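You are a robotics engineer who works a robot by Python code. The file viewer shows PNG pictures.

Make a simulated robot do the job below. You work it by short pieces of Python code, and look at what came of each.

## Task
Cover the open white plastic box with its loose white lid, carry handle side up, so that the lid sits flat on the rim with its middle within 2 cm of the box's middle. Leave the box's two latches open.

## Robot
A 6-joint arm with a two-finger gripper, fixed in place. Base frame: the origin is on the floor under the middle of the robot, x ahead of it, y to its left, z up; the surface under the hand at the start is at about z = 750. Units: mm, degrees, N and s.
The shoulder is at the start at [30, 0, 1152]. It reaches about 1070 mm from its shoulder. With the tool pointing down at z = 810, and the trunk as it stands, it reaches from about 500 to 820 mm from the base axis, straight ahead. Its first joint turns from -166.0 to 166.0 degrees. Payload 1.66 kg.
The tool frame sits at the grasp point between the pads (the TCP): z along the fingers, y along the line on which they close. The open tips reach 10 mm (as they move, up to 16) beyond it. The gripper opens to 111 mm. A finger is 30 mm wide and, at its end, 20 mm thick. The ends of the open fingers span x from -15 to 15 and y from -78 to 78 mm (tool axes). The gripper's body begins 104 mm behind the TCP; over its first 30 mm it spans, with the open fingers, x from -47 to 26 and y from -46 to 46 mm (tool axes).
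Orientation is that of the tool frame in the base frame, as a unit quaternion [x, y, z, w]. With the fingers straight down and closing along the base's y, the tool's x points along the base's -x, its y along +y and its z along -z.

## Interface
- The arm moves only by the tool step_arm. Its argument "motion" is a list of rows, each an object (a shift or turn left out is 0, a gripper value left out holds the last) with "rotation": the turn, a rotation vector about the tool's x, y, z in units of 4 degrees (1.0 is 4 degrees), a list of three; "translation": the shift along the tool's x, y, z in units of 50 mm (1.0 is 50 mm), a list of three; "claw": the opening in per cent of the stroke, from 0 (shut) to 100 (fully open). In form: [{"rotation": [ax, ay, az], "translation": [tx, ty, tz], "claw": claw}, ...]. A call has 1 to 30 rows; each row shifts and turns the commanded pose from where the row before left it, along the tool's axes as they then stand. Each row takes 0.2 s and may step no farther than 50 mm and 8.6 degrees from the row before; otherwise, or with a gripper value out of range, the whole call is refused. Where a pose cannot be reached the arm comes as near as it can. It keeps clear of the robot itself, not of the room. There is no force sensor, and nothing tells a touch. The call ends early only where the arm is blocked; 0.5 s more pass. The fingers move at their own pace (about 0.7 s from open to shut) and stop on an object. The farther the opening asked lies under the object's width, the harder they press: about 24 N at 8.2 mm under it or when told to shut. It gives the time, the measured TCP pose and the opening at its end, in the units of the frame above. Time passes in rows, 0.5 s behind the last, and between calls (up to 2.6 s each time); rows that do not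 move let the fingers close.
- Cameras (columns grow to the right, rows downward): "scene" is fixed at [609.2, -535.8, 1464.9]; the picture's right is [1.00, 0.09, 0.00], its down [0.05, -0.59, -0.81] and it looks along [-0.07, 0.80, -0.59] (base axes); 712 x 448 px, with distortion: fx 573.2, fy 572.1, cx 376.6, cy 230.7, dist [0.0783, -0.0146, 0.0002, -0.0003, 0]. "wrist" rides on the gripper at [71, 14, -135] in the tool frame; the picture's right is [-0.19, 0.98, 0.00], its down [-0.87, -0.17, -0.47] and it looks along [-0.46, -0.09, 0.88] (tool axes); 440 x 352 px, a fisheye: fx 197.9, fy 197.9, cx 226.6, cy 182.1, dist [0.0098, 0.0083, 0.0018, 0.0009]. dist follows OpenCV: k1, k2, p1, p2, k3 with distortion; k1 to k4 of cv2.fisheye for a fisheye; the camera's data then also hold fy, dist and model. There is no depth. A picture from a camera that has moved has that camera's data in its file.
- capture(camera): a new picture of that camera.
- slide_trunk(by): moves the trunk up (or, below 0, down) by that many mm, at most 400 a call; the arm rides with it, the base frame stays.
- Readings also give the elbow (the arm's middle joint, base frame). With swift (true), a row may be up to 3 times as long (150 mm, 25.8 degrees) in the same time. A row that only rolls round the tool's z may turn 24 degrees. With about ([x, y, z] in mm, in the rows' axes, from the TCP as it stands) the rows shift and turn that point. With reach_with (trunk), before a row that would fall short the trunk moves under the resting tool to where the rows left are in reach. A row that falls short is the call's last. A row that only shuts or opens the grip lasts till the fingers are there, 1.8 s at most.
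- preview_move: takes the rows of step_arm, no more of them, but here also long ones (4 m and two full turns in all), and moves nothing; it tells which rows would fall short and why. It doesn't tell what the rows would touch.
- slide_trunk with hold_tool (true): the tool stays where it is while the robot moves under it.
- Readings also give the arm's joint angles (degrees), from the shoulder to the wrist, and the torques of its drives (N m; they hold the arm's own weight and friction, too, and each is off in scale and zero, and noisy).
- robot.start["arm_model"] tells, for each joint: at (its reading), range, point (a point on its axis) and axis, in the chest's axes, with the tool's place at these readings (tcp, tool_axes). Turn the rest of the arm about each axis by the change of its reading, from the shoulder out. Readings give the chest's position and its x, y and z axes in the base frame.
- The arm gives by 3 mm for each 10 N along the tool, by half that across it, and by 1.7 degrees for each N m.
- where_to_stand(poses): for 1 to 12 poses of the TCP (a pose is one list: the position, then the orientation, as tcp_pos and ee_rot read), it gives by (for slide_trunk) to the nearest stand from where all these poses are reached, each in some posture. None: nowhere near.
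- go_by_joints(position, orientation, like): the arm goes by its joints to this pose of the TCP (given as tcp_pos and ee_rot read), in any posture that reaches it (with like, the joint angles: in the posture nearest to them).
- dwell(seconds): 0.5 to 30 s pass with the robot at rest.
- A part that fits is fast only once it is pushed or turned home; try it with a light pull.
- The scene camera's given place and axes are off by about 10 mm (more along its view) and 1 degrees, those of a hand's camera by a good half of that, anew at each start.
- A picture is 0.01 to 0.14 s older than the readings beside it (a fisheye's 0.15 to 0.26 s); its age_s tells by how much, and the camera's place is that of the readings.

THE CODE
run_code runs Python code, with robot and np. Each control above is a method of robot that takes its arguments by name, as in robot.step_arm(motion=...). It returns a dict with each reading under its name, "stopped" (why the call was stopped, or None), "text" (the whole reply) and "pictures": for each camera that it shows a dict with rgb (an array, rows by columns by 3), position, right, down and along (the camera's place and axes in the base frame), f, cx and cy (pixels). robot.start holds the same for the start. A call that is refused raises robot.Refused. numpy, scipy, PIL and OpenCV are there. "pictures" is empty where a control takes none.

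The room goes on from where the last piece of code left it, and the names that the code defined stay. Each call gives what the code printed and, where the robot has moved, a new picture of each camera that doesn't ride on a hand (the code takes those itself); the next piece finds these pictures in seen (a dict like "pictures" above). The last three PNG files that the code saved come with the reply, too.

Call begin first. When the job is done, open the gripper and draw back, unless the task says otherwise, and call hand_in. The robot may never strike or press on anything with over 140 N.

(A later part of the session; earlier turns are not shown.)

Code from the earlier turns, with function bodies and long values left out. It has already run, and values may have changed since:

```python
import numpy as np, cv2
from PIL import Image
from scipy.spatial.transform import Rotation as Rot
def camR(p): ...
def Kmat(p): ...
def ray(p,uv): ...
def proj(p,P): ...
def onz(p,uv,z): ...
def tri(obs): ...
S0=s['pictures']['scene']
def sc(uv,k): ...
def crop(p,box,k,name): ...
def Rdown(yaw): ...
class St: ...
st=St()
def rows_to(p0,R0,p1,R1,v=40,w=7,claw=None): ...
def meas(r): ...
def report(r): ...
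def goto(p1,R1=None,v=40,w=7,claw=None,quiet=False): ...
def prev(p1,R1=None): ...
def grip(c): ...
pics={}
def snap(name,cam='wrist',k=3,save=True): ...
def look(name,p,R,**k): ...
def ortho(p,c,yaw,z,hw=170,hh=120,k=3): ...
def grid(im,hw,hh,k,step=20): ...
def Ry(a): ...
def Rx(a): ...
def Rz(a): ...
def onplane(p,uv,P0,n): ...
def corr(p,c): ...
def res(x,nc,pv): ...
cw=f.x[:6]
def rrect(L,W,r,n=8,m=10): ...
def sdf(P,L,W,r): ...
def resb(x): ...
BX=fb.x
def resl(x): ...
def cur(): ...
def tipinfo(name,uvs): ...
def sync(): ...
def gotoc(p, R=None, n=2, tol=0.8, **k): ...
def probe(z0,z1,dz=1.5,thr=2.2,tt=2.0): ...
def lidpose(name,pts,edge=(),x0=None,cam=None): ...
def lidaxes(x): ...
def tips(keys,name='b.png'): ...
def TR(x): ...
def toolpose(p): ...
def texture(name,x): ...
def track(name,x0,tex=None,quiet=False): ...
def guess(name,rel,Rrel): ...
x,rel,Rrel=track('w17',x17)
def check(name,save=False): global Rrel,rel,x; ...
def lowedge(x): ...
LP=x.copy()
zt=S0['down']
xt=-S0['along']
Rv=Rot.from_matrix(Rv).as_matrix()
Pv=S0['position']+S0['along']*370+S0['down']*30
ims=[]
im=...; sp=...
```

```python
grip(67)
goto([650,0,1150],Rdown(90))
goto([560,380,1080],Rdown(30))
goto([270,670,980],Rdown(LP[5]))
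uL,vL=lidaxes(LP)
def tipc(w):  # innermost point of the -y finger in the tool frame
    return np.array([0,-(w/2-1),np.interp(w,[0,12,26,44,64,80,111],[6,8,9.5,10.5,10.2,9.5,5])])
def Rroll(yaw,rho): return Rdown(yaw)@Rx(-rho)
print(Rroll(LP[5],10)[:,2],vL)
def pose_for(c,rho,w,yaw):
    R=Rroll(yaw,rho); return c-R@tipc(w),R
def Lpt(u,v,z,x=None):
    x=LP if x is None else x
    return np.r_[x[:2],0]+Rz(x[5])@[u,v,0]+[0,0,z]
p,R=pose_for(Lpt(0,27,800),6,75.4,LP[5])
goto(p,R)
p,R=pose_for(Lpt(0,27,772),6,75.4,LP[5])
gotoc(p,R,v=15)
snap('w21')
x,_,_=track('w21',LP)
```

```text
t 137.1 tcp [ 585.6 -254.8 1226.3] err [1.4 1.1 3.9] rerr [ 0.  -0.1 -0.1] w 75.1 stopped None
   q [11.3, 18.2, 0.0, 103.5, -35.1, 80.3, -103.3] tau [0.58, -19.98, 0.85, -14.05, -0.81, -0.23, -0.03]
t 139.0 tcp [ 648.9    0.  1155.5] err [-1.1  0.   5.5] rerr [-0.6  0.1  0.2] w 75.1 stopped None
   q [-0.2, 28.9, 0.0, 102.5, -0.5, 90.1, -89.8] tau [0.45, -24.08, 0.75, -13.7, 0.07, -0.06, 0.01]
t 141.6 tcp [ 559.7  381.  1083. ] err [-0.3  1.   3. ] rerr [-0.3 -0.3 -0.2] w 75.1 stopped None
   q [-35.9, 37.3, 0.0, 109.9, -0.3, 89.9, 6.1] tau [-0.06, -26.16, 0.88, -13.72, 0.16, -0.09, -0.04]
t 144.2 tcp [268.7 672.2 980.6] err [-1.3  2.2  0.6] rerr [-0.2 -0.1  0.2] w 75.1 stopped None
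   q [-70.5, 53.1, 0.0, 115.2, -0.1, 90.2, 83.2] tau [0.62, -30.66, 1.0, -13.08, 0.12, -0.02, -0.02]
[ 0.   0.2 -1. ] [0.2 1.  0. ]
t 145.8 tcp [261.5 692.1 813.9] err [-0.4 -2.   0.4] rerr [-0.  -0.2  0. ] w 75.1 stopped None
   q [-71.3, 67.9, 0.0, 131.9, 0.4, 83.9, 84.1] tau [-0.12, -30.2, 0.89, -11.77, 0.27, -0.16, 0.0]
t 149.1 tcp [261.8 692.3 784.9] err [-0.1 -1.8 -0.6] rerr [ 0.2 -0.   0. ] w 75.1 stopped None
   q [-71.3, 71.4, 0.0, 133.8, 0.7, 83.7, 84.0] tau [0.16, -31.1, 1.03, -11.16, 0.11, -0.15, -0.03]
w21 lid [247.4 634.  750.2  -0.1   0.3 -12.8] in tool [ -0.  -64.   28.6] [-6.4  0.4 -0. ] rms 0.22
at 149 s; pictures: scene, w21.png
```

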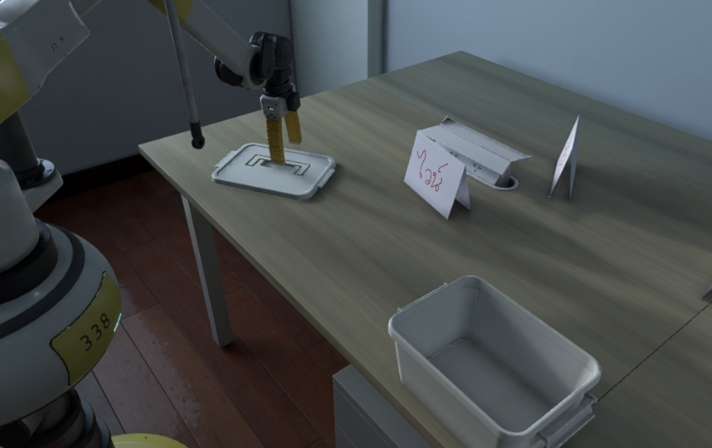

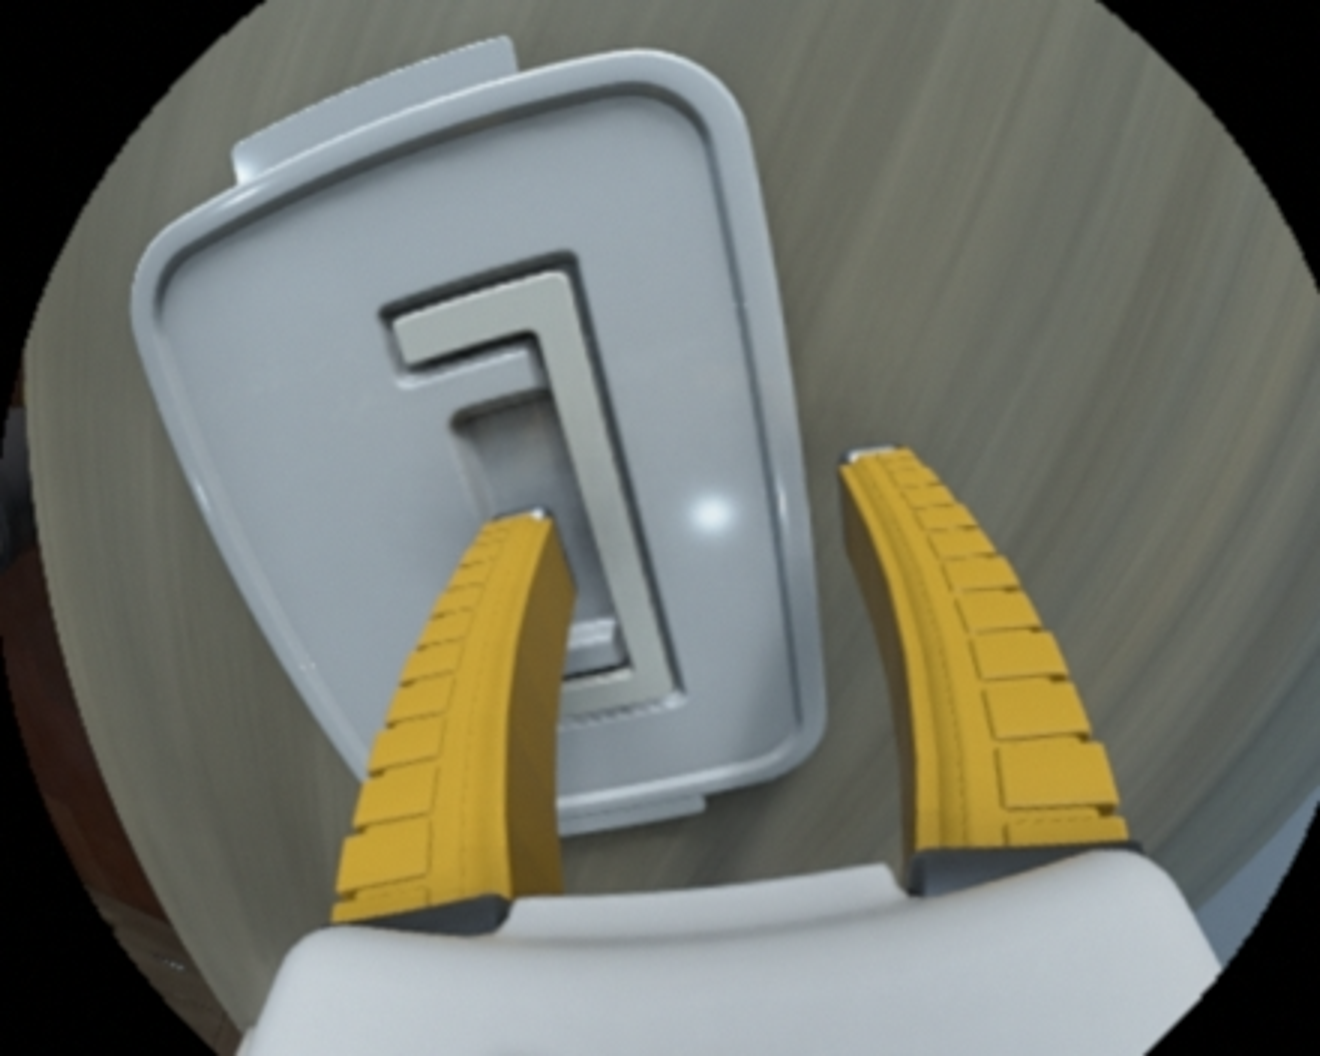

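```python
LP=x.copy(); uL,vL=lidaxes(LP)
def cornerL(w=None):
    pm,Rm=meas(st.last); w=st.last['width'] if w is None else w
    return ((pm+Rm@tipc(w))-np.r_[LP[:2],0])@Rz(LP[5])
goto(st.p+vL*3.0+[0,0,-8],v=3); print(cornerL())
print(probe(775.5,766,1.2,thr=2.5,tt=1.6)); cur(); print(cornerL())
snap('w22')
```

```text
t 150.0 tcp [263.8 694.7 776.9] err [ 1.3 -2.3 -0.6] rerr [ 0.2 -0.   0. ] w 75.1 stopped None
   q [-71.2, 72.5, 0.0, 133.7, 0.7, 83.7, 84.0] tau [0.01, -31.37, 0.98, -11.22, 0.12, -0.18, 0.01]
[  2.6  27.5 763.3]
cmd 775.5 meas 775.4 dev 0.6 [263.3 696.7] dtau [-0.01, 0.26, -0.08, -0.02, -0.03, -0.04, 0.03] w 75.1
cmd 774.3 meas 774.1 dev 0.5 [263.4 696.6] dtau [-0.21, 0.27, 0.05, -0.13, 0.0, -0.05, -0.02] w 75.1
cmd 773.1 meas 772.8 dev 0.4 [263.1 696. ] dtau [-0.16, 0.41, -0.04, -0.54, -0.02, 0.08, 0.02] w 75.1
cmd 771.9 meas 772.5 dev 1.3 [263.1 695.8] dtau [-0.3, 2.06, -0.04, 0.72, -0.02, -0.03, 0.02] w 75.1
(771.8999999999999, np.float64(772.5))
[  1.7  28.4 758.8]
at 153 s; pictures: scene, w22.png
```

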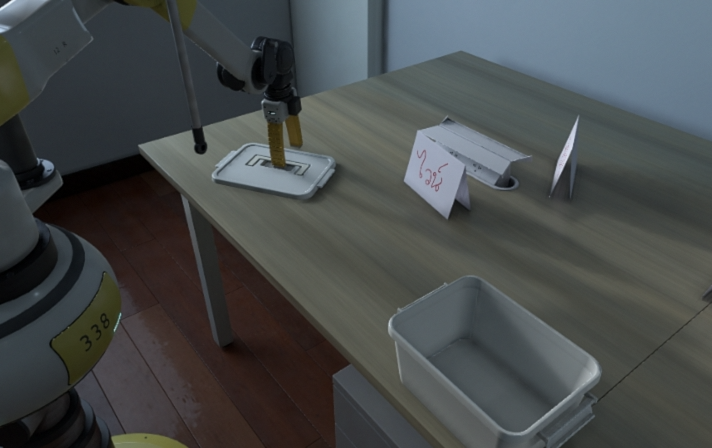

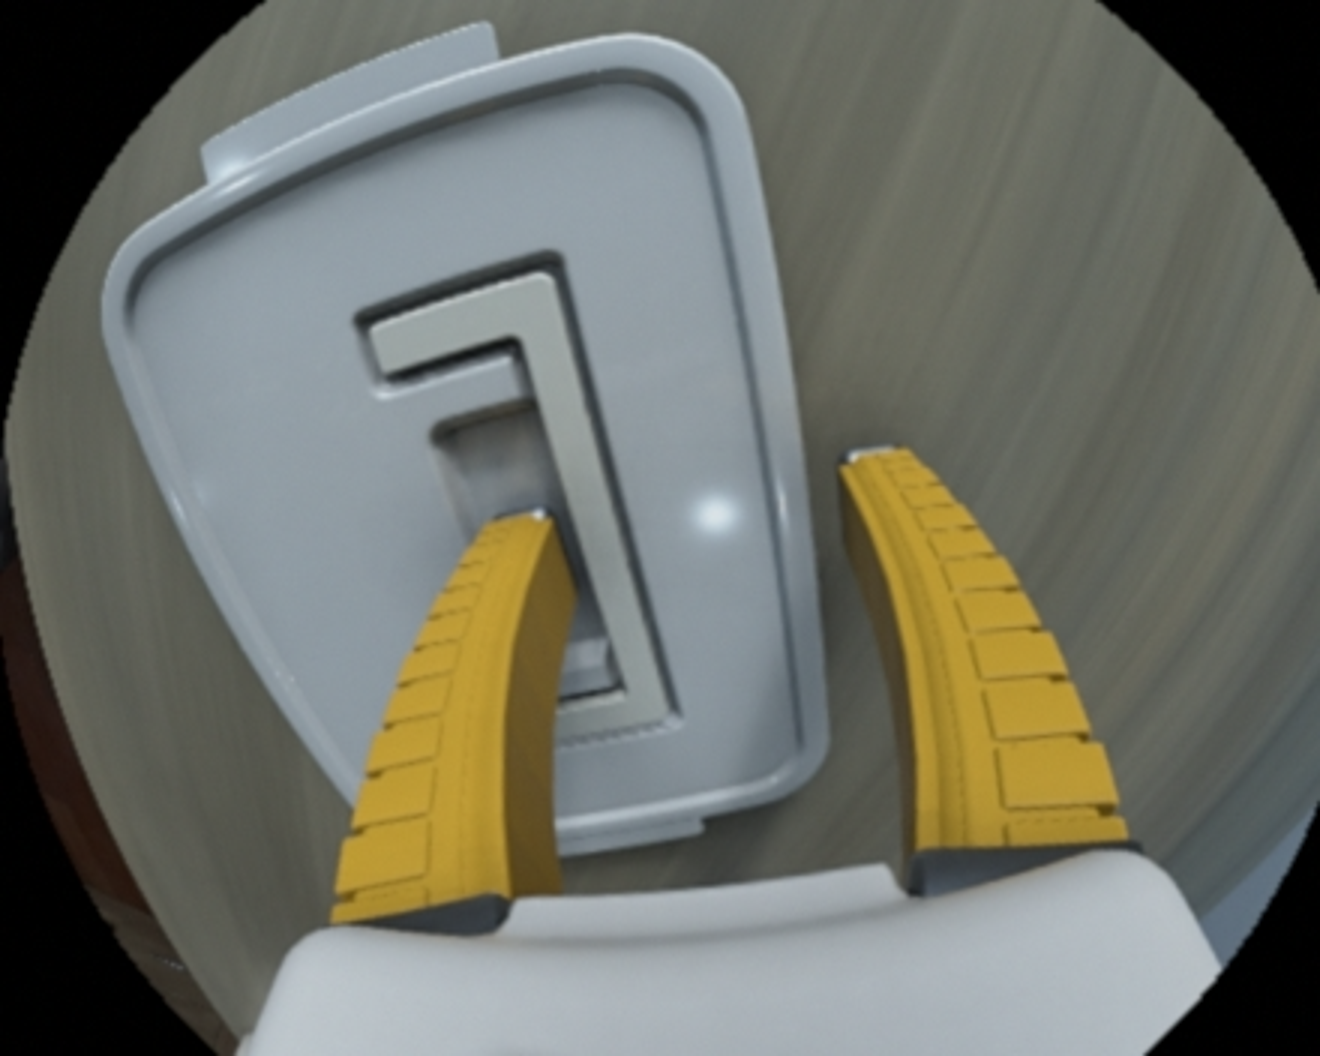

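```python
def run_path(poses,claws=None,preview=False):
    rows=[];p,R=st.p,st.R
    for i,(p1,R1) in enumerate(poses):
        row={'rotation':(Rot.from_matrix(R.T@R1).as_rotvec(degrees=True)/4).tolist(),'translation':(R.T@(p1-p)/50).tolist()}
        if claws is not None and claws[i] is not None: row['claw']=claws[i]
        rows.append(row);p,R=p1,R1
    if preview: print(robot.preview_move(motion=rows)['text']); return
    r=robot.step_arm(motion=rows); st.last=r
    if r['stopped']: print(r['text']); st.p,st.R=meas(r)
    else: st.p,st.R=p,R
    report(r); return r
w=75.2; c0=st.p+st.R@tipc(w); yaw=LP[5]; R0=st.R.copy()
path=[]
for dv in (2,4,6,8): path.append((c0+vL*dv-R0@tipc(w),R0))
for i in range(1,13):
    c=c0+vL*(8+2*i)+[0,0,1.65*i]; R=R0@Rx(-2.0*i); path.append((c-R@tipc(w),R))
run_path(path,preview=True)
run_path(path)
snap('w23'); print(cornerL())
sp=snap('s2','scene',save=False); crop(sp,(200,100,350,210),8,'a.png')
```

```text
every row is in reach
t 156.6 tcp [270.1 720.1 805.4] err [2.4 0.2 0.5] rerr [-0.  -0.1 -0.1] w 75.1 stopped None
   q [-70.6, 65.4, 0.0, 146.1, 3.6, 60.1, 82.6] tau [0.33, -30.28, 0.62, -9.74, 0.29, -0.87, -0.05]
[  3.2  62.2 778.7]
at 157 s; pictures: scene, w23.png, a.png
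```

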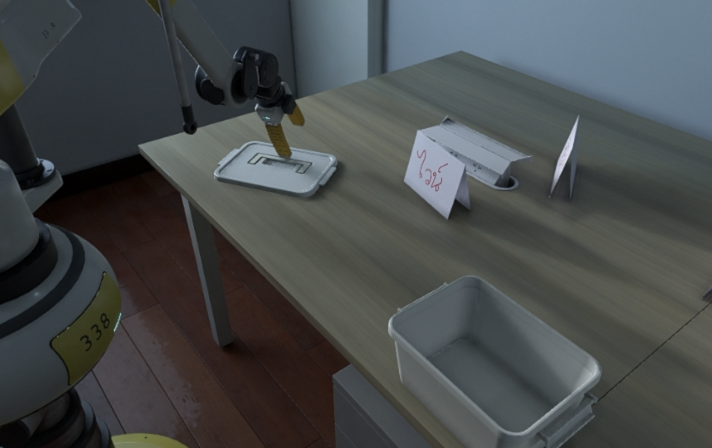

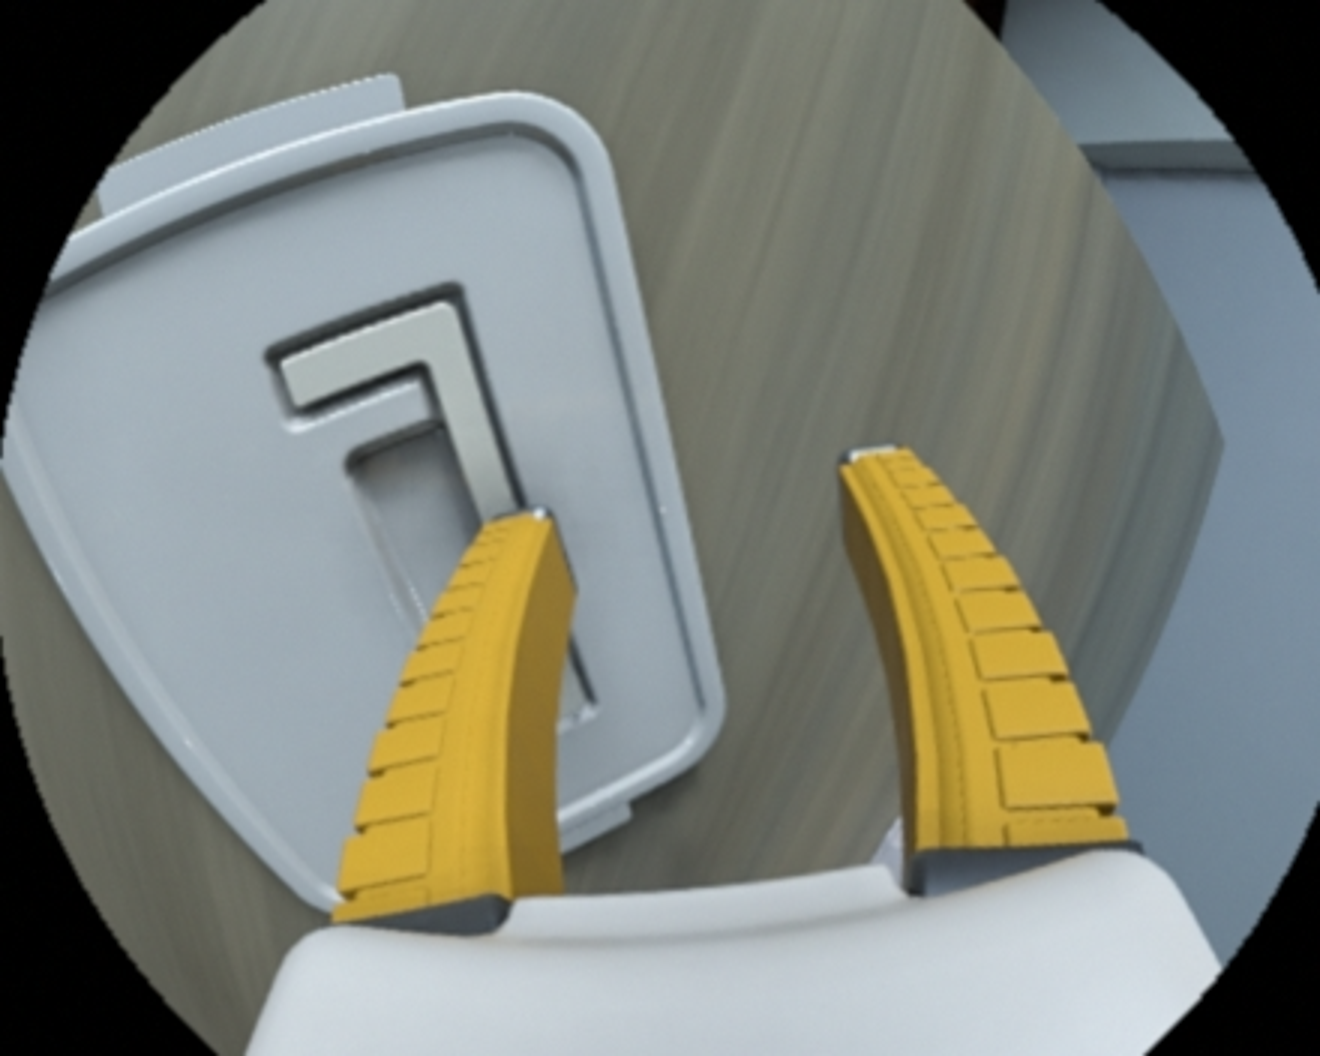

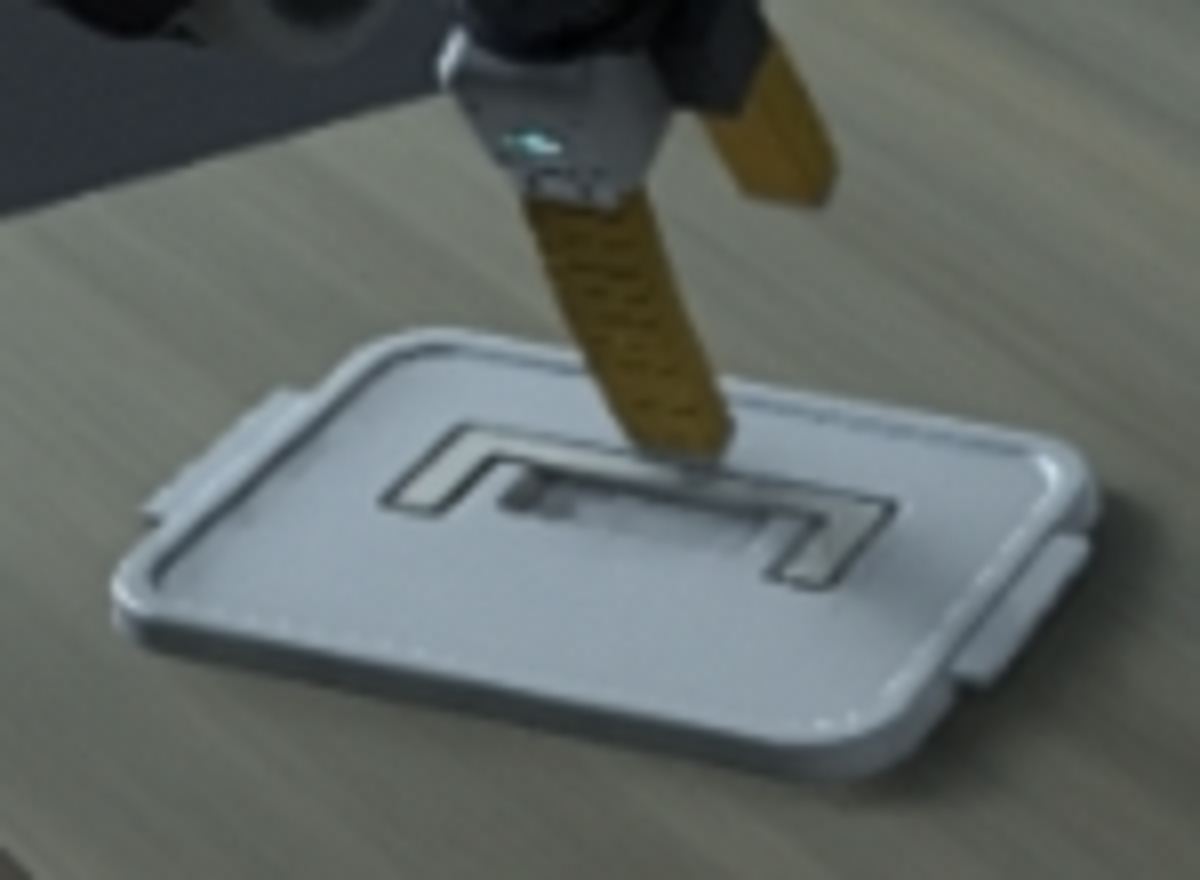

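```python
g=LP.copy(); g[:3]+=vL*12
x,_,_=track('w23',g); print('drag',(x[:3]-LP[:3])@Rz(LP[5]))
LP=x.copy()
E=[]
for k,pts in {'w0':[(870,0),(760,135),(680,250),(600,370),(540,470)],'w1':[(355,5),(305,150),(275,350),(266,550),(275,700)],'w6':[(240,758),(330,775),(600,801),(780,802),(1140,757),(1300,720)],'b2':[(70,470),(200,395),(370,312),(950,186),(1100,184),(1250,194)],'b3':[(785,20),(872,620),(873,800)],'g1w':[(230,45),(400,125),(900,462),(1050,580),(1220,748)]}.items():
    P=onz(corr(pics[k],cw),sc(pts,3),750); print(k,P[:,:2].round(0).tolist()); E+=list(P[:,:2])
E=np.array(E); m=E.mean(0); U,S_,Vt=np.linalg.svd(E-m); e=Vt[0]*np.sign(Vt[0][0]); n=np.array([-e[1],e[0]])
print('dir',np.degrees(np.arctan2(e[1],e[0])),'dist',m@n,((E-m)@n).round(1))
print('lid along',LP[:2]@e,'in',LP[:2]@n-m@n,'box along',BX[:2]@e,'in',BX[:2]@n-m@n,'corner',np.array([-129,750])@e)
```

```text
w23 lid [250.4 642.5 748.9   0.6   0.7 -12.8] in tool [  0.3 -95.1  10.6] [-29.5   0.8  -0.1] rms 0.54
drag [ 1.1  8.9 -1.4]
w0 [[36.0, 550.0], [139.0, 445.0], [217.0, 371.0], [295.0, 292.0], [366.0, 222.0]]
w1 [[-3.0, 586.0], [57.0, 521.0], [147.0, 439.0], [253.0, 334.0], [366.0, 219.0]]
w6 [[-133.0, 716.0], [-75.0, 658.0], [55.0, 531.0], [128.0, 457.0], [315.0, 271.0], [465.0, 116.0]]
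b2 [[1076.0, -490.0], [906.0, -319.0], [774.0, -192.0], [501.0, 84.0], [415.0, 170.0], [296.0, 289.0]]
b3 [[769.0, -183.0], [465.0, 122.0], [298.0, 290.0]]
g1w [[963.0, -377.0], [824.0, -231.0], [500.0, 112.0], [342.0, 259.0], [-80.0, 670.0]]
dir -44.91575529909744 dist 414.96991755609247 [-0.1 -1.4  0.6  0.2  0.8 -2.2 -5.5 -0.3  0.3 -1.2 -1.4 -1.6  0.  -1.  -0.6 -4.5 -1.9 -1.5 -4.3 -1.9 -1.6 -1.5 -1.5 -0.5  1.2 -1.7  3.2 17.1  9.6
  2.9]
lid along -276.33703349020675 in 216.81492801176705 box along 492.3935716273702 in 97.04519234607505 corner -620.9005399091097
at 157 s; pictures: none, as the robot has not moved
```

```python
e2=np.array([np.cos(np.radians(-45)),np.sin(np.radians(-45)),0]); n2=np.array([-e2[1],e2[0],0]); D0=414.2
def Rhor(az,pitch=0,up=1):  # pitch>0: tool points upward
    z=np.array([np.cos(np.radians(az))*np.cos(np.radians(pitch)),np.sin(np.radians(az))*np.cos(np.radians(pitch)),np.sin(np.radians(pitch))])
    y=np.array([0,0,1.])*up; y=y-z*(y@z); y/=np.linalg.norm(y)
    return np.array([np.cross(y,z),y,z]).T
def pl(p,R): return [float(a) for a in p]+Rot.from_matrix(R).as_quat().tolist()
uB,vB=Rz(BX[3])[:,0],Rz(BX[3])[:,1]
for up in (1,-1):
    for pitch in (0,10):
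        for s_ in (-300,-380,-450,-500):
            ps=[pl(e2*s_+n2*(D0-35)+[0,0,759],Rhor(45,pitch,up)),pl(e2*s_+n2*(D0-100)+[0,0,759],Rhor(45,0,up))]
            r=robot.where_to_stand(poses=ps); print(up,pitch,s_,r['text'])
        pb=np.r_[BX[:2],885]-vB*118
        print('box',up,pitch,robot.where_to_stand(poses=[pl(pb,Rhor(44,pitch,up)),pl(pb-vB*60,Rhor(44,pitch,up))])['text'])
```

```text
1 0 -300 by: None
1 0 -380 by: None
1 0 -450 by: None
1 0 -500 by: None
box 1 0 by: None
1 10 -300 by: None
1 10 -380 by: None
1 10 -450 by: None
1 10 -500 by: None
box 1 10 by: None
-1 0 -300 by: None
-1 0 -380 by: None
-1 0 -450 by: None
-1 0 -500 by: None
box -1 0 by: None
-1 10 -300 by: None
-1 10 -380 by: None
-1 10 -450 by: None
-1 10 -500 by: None
box -1 10 by: None
at 157 s; pictures: scene
```

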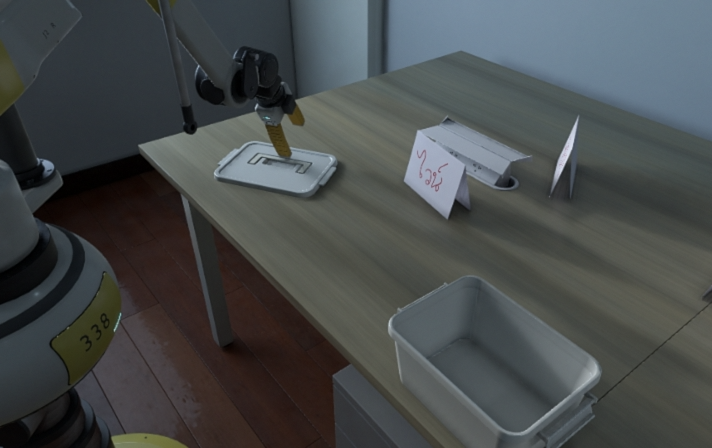

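```python
LP[2]=750;LP[3:5]=0; uL,vL=lidaxes(LP)
sync()
p,R=pose_for(Lpt(0,27,790),1,75.2,LP[5]); goto(p,R,w=5)
p,R=pose_for(Lpt(0,27,772),1,75.2,LP[5]); gotoc(p,R,v=10)
snap('w24',save=False); x,_,_=track('w24',LP); LP=x.copy(); uL,vL=lidaxes(LP); print(cornerL())
c=cornerL(); goto(st.p+vL*(27-c[1])+uL*(-c[0])+[0,0,-9],v=3); print(cornerL())
print(probe(st.p[2]-1,762,1.2,thr=3,tt=2.0)); cur(); print(cornerL())
for c in (61,58,55):
    grip(c)
cur(); print(cornerL()); snap('w25')
```

```text
t 158.9 tcp [262.1 703.6 799.5] err [-2.3 -0.8 -0.8] rerr [ 0.1 -0.2 -0.2] w 75.1 stopped None
   q [-71.7, 73.7, 0.0, 127.0, -0.1, 88.8, 84.6] tau [0.48, -32.64, 0.92, -11.75, 0.03, -0.01, 0.0]
t 162.0 tcp [264.8 705.3 781.1] err [ 0.4  0.9 -1.2] rerr [ 0.2  0.3 -0.1] w 75.1 stopped None
   q [-71.5, 76.4, 0.0, 127.4, 0.4, 88.9, 84.3] tau [0.35, -32.67, 0.84, -11.53, 0.12, -0.07, -0.02]
w24 lid [248.7 642.4 749.4  -0.1   0.5 -13. ] in tool [ -0.5 -63.3  31. ] [-1.1  0.2 -0.1] rms 0.21
[  1.5  28.5 770.7]
t 163.2 tcp [263.5 703.9 773.8] err [0.9 0.7 0.5] rerr [ 0.2  0.3 -0.1] w 75.1 stopped None
   q [-71.5, 77.1, 0.0, 128.1, 0.4, 88.9, 84.4] tau [0.11, -32.47, 0.93, -11.87, 0.14, 0.06, 0.02]
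[  0.6  26.9 763.4]
cmd 772.3 meas 772.2 dev -0.3 [263.7 704.4] dtau [0.0, 0.35, 0.07, 0.19, -0.01, -0.02, 0.02] w 75.1
cmd 771.1 meas 770.6 dev -0.7 [264. 704.] dtau [0.16, 0.32, 0.03, 0.18, 0.01, -0.04, -0.03] w 75.1
cmd 769.9 meas 769.1 dev -1.0 [262.5 702.9] dtau [-0.07, 0.01, 0.21, 0.1, 0.08, -0.02, 0.05] w 75.1
cmd 768.7 meas 769.4 dev 0.5 [263.2 704.8] dtau [-0.64, 1.65, -0.11, 0.75, 0.12, -0.34, 0.03] w 75.5
cmd 767.5 meas 768.9 dev 1.2 [263.2 704.7] dtau [-0.66, 2.31, -0.18, 1.35, 0.06, -0.57, 0.07] w 75.5
(np.float64(767.547279195573), np.float64(768.9))
[ -0.6  27.1 758.7]
t 167.3 tcp [262.3 704.5 769.1] err [-0.3  1.3  1.6] rerr [-0.5  0.5 -0.1] w 69.9 stopped None
   q [-71.6, 78.1, 0.0, 127.7, 0.4, 89.6, 84.5] tau [0.67, -30.55, 0.82, -9.54, 0.17, -0.18, -0.03]
t 168.3 tcp [262.3 705.  769.1] err [-0.3  1.8  1.6] rerr [-0.6  0.2 -0.1] w 65.8 stopped None
   q [-71.7, 78.3, 0.0, 127.5, 0.0, 89.7, 84.6] tau [0.75, -31.08, 0.79, -9.8, 0.06, -0.06, -0.06]
t 169.0 tcp [261.9 704.1 769. ] err [-0.7  0.9  1.5] rerr [-0.5  0.2  0.2] w 64.1 stopped None
   q [-71.7, 78.1, 0.0, 127.7, 0.2, 89.5, 84.3] tau [0.93, -30.48, 0.94, -9.29, 0.3, -0.11, -0.07]
[ -0.8  32.1 758.5]
at 170 s; pictures: scene, w25.png
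```

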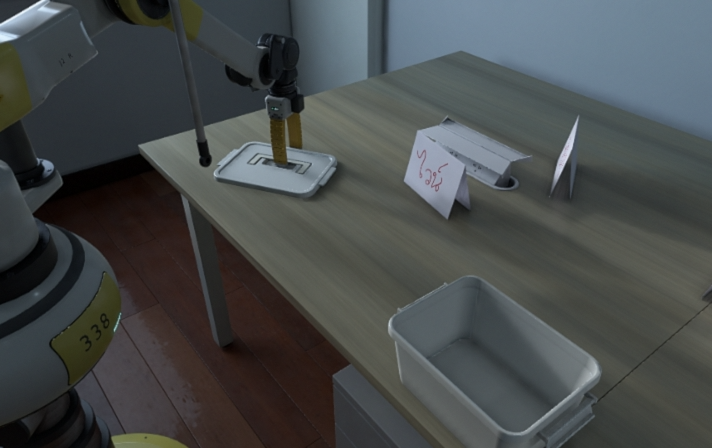

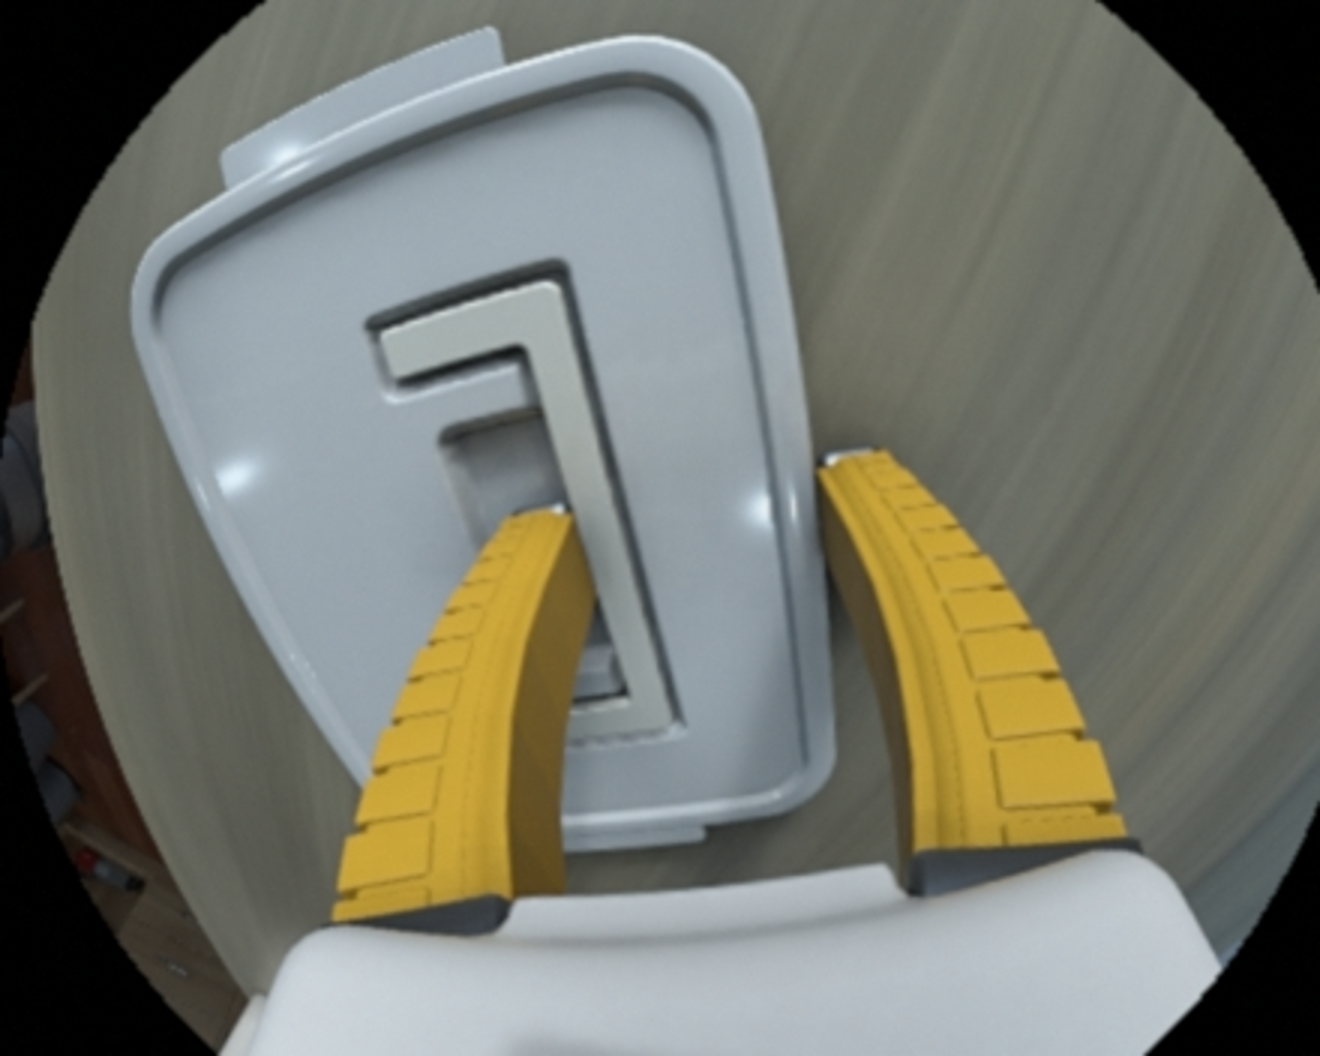

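```python
sp0=snap('s3','scene',save=False)
x,rel,Rrel=track('w25',LP)
oc=np.array([0,32,10.]); c0=st.p+st.R@oc+[0,0,2.0]; R0=st.R.copy()
path=[(c0-R0@oc,R0)]+[(c0-R0@Rx(a)@oc,R0@Rx(a)) for a in (1.25,2.5,3.75,5)]
run_path(path); print(cornerL())
snap('w26'); x,rel,Rrel=track('w26',x)
sp=snap('s4','scene',save=False)
def scrops(keys,name='a.png',box=(230,135,330,190),k=10):
    ims=[np.array(Image.fromarray(pics[q]['rgb']).crop(box).resize(((box[2]-box[0])*k,(box[3]-box[1])*k),Image.BICUBIC)) for q in keys]
    Image.fromarray(np.vstack(ims)).save(name)
scrops(['s3','s4'])
```

```text
w25 lid [248.5 640.6 750.2  -0.1   0.5 -12.8] in tool [ -2.2 -63.5  19.3] [-0.6  0.3 -0.2] rms 0.14
t 170.9 tcp [262.8 705.6 771.7] err [-0.   1.5 -0.6] rerr [-0.1  0.1  0.2] w 63.5 stopped None
   q [-71.8, 81.5, 0.0, 122.8, -0.3, 94.1, 84.5] tau [1.17, -33.63, 0.98, -11.9, 0.18, 0.11, -0.04]
[ -0.3  33.3 763.8]
w26 lid [249.5 642.3 752.1  -1.3   0.3 -13. ] in tool [ -2.3 -62.8  24.3] [ 3.   0.2 -0.3] rms 0.27
at 171 s; pictures: scene, w26.png, a.png
```

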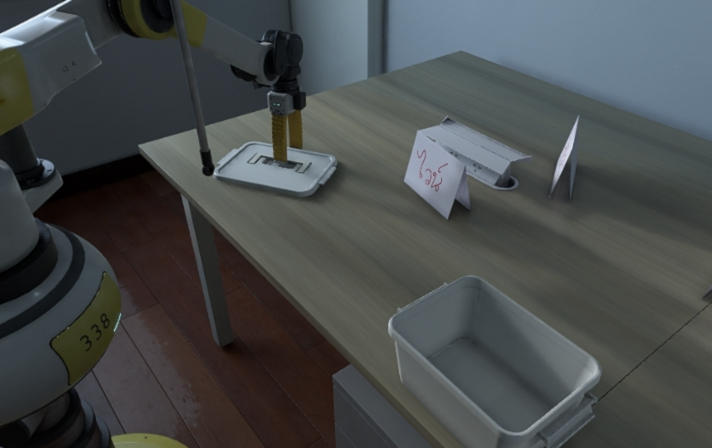

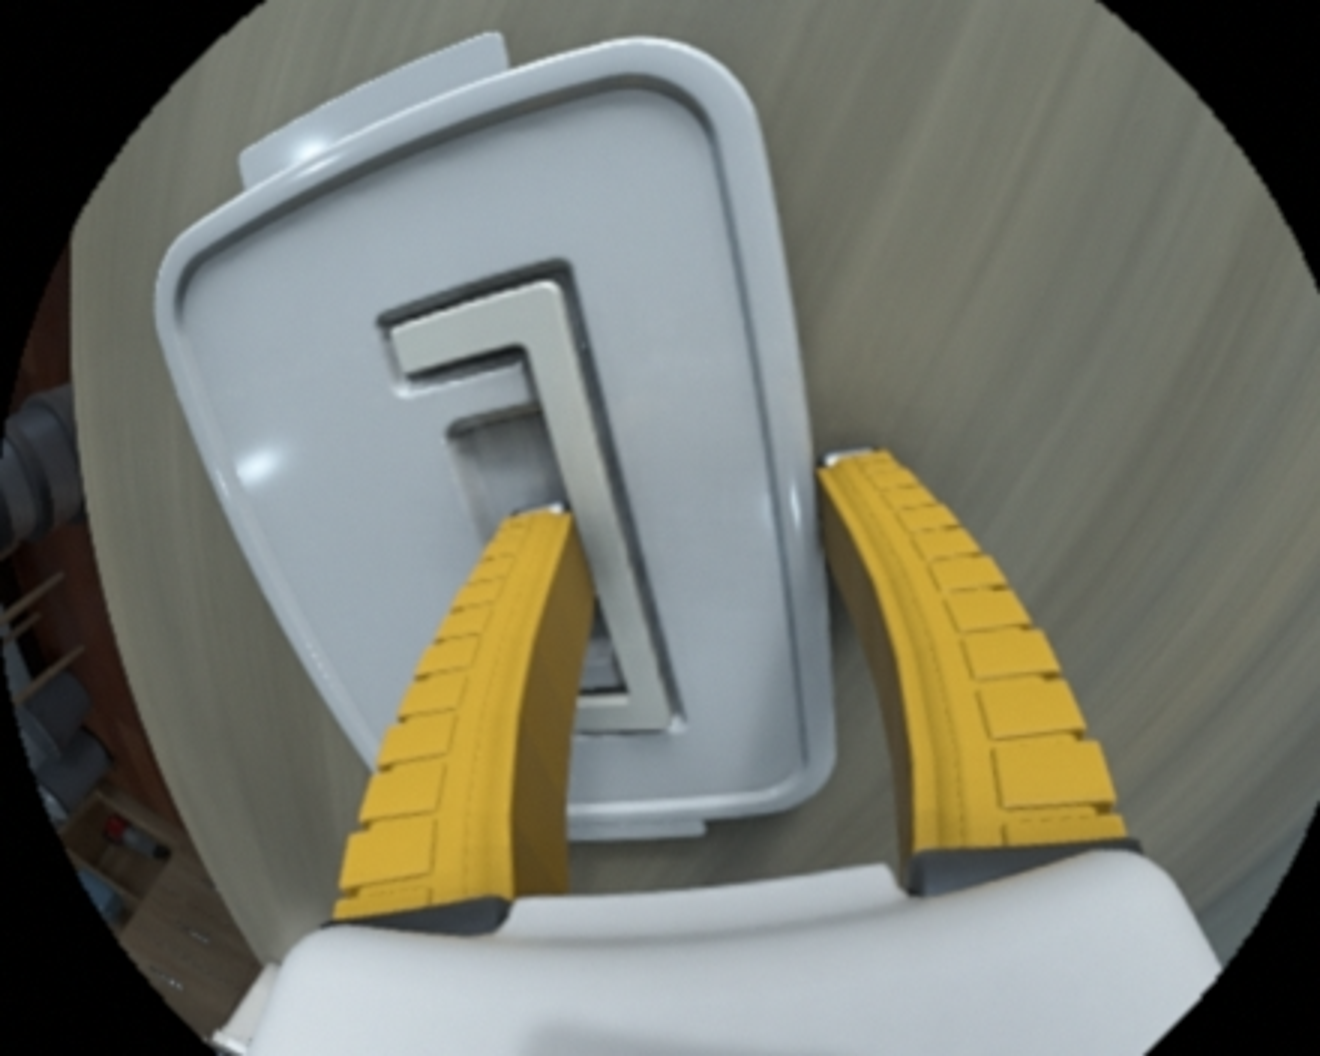

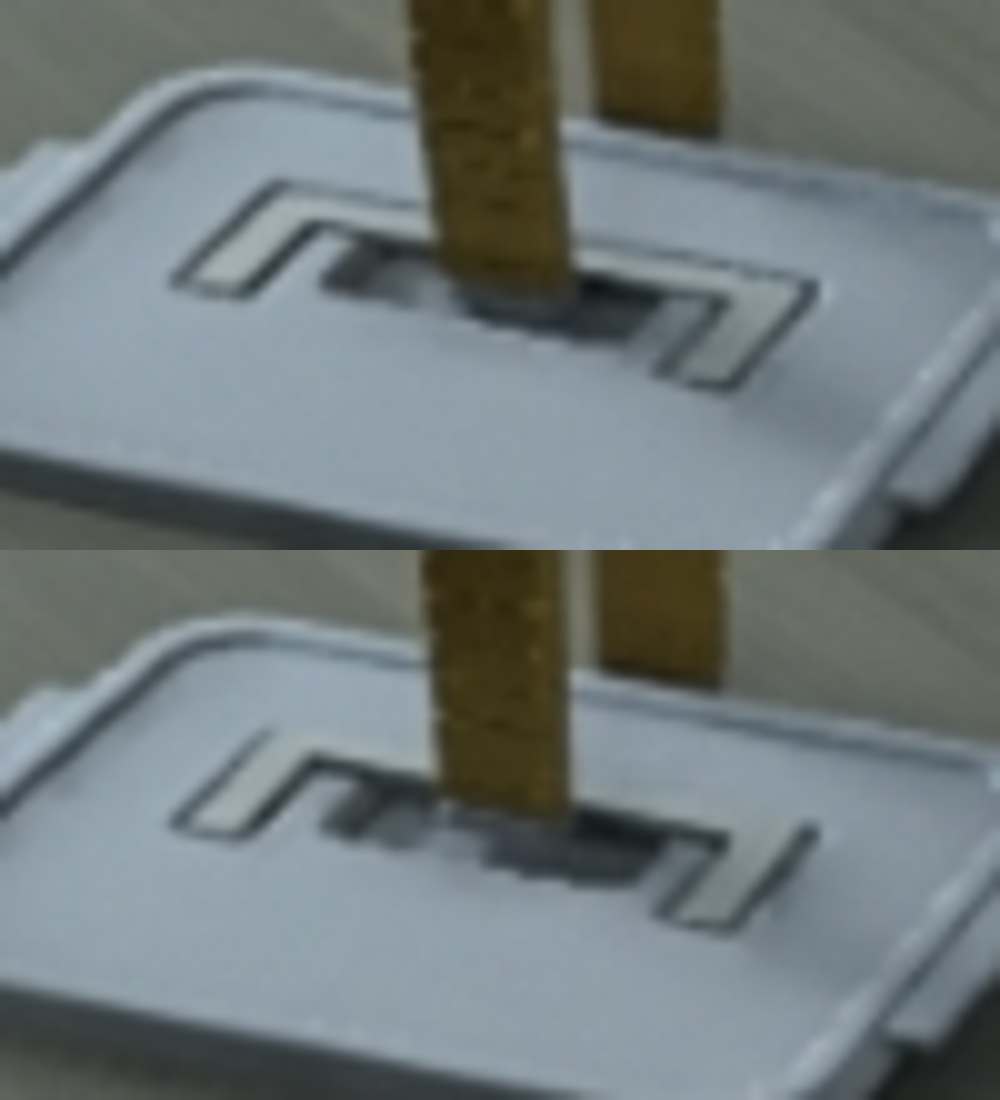

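```python
for i in range(4):
    robot.dwell(seconds=2); check('w27'); print('   edges',np.round(lowedge(x),1))
sp=snap('s5','scene',save=False); scrops(['s4','s5'])
```

```text
w27 lid [249.1 642.  751.2  -0.7   0.6 -13. ] in tool [ -2.2 -62.8  24.5] [ 3.2  0.4 -0.3] rms 0.27
    w 63.5 t 173.4
   edges [752.4 750. ]
w27 lid [249.1 642.  751.2  -0.7   0.6 -13. ] in tool [ -2.2 -62.8  24.6] [ 3.2  0.4 -0.3] rms 0.27
    w 63.5 t 175.9
   edges [752.3 750. ]
w27 lid [249.1 642.  751.1  -0.7   0.6 -13.1] in tool [ -2.2 -62.8  24.6] [ 3.3  0.4 -0.3] rms 0.27
    w 63.5 t 178.4
   edges [752.3 750. ]
w27 lid [249.1 642.1 751.1  -0.7   0.6 -13.1] in tool [ -2.2 -62.8  24.6] [ 3.3  0.4 -0.3] rms 0.28
    w 63.5 t 180.9
   edges [752.2 750. ]
at 181 s; pictures: scene, a.png
```

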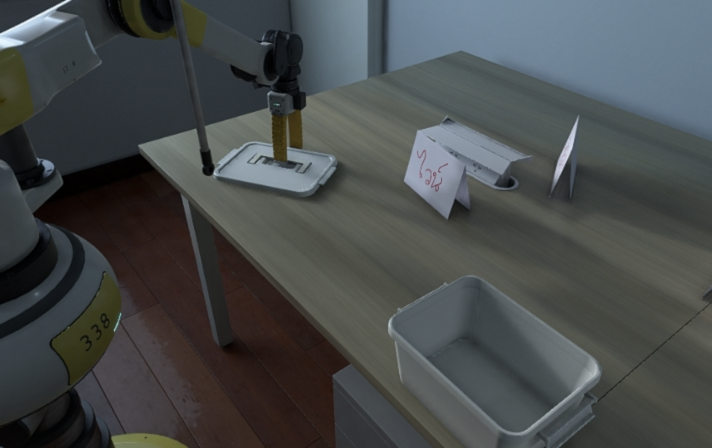

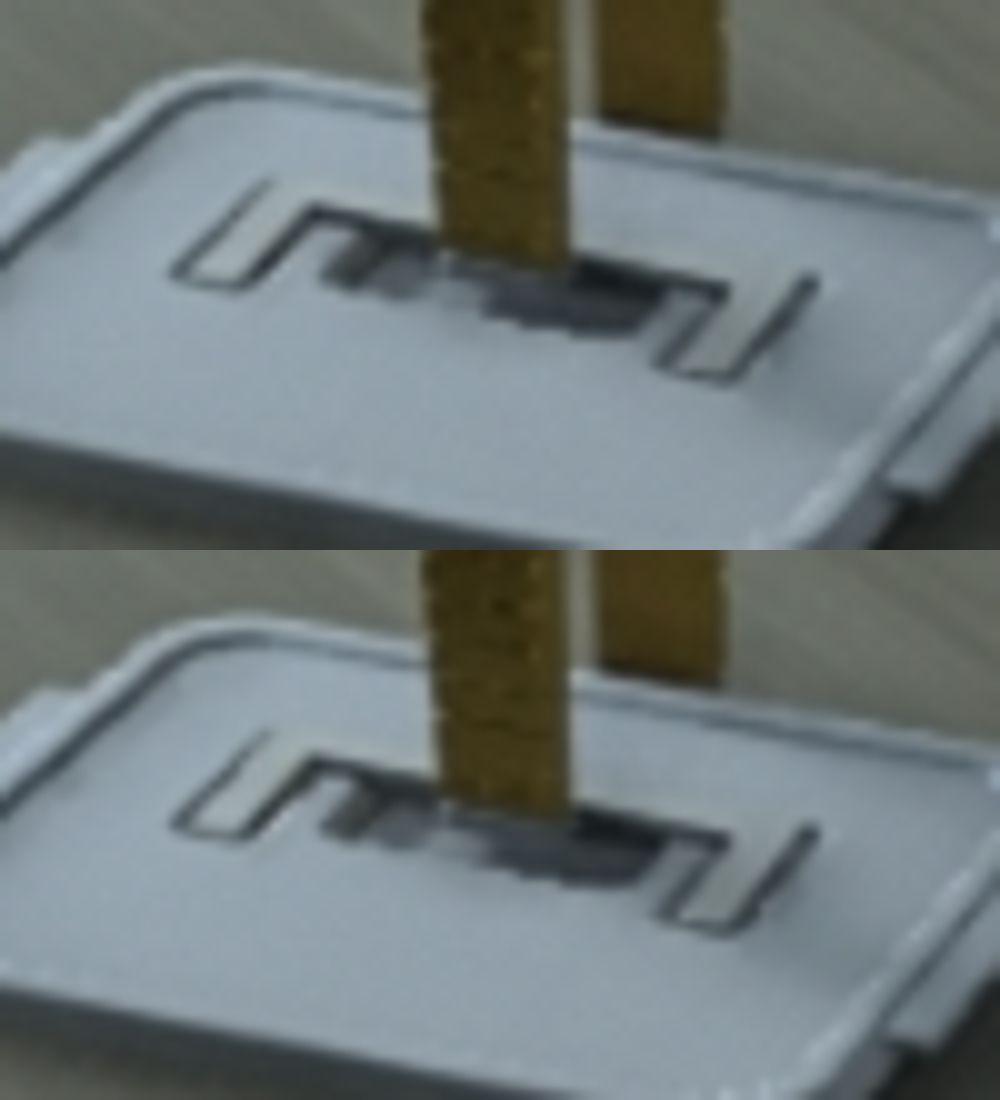

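```python
grip(64); cur()
snap('w28'); x,_,_=track('w28',x)
sp=snap('s6','scene',save=False); scrops(['s5','s6'])
```

```text
t 181.8 tcp [262.9 705.4 771.6] err [ 0.1  1.3 -0.7] rerr [-0.   0.   0.2] w 71.8 stopped None
   q [-71.8, 81.4, 0.0, 123.0, -0.3, 94.0, 84.5] tau [0.28, -32.99, 1.04, -12.33, 0.11, 0.16, -0.07]
w28 lid [249.1 642.2 749.3   0.4   0.6 -13. ] in tool [ -2.2 -62.5  26.4] [ 4.3  0.4 -0.3] rms 0.26
at 182 s; pictures: scene, w28.png, a.png
```

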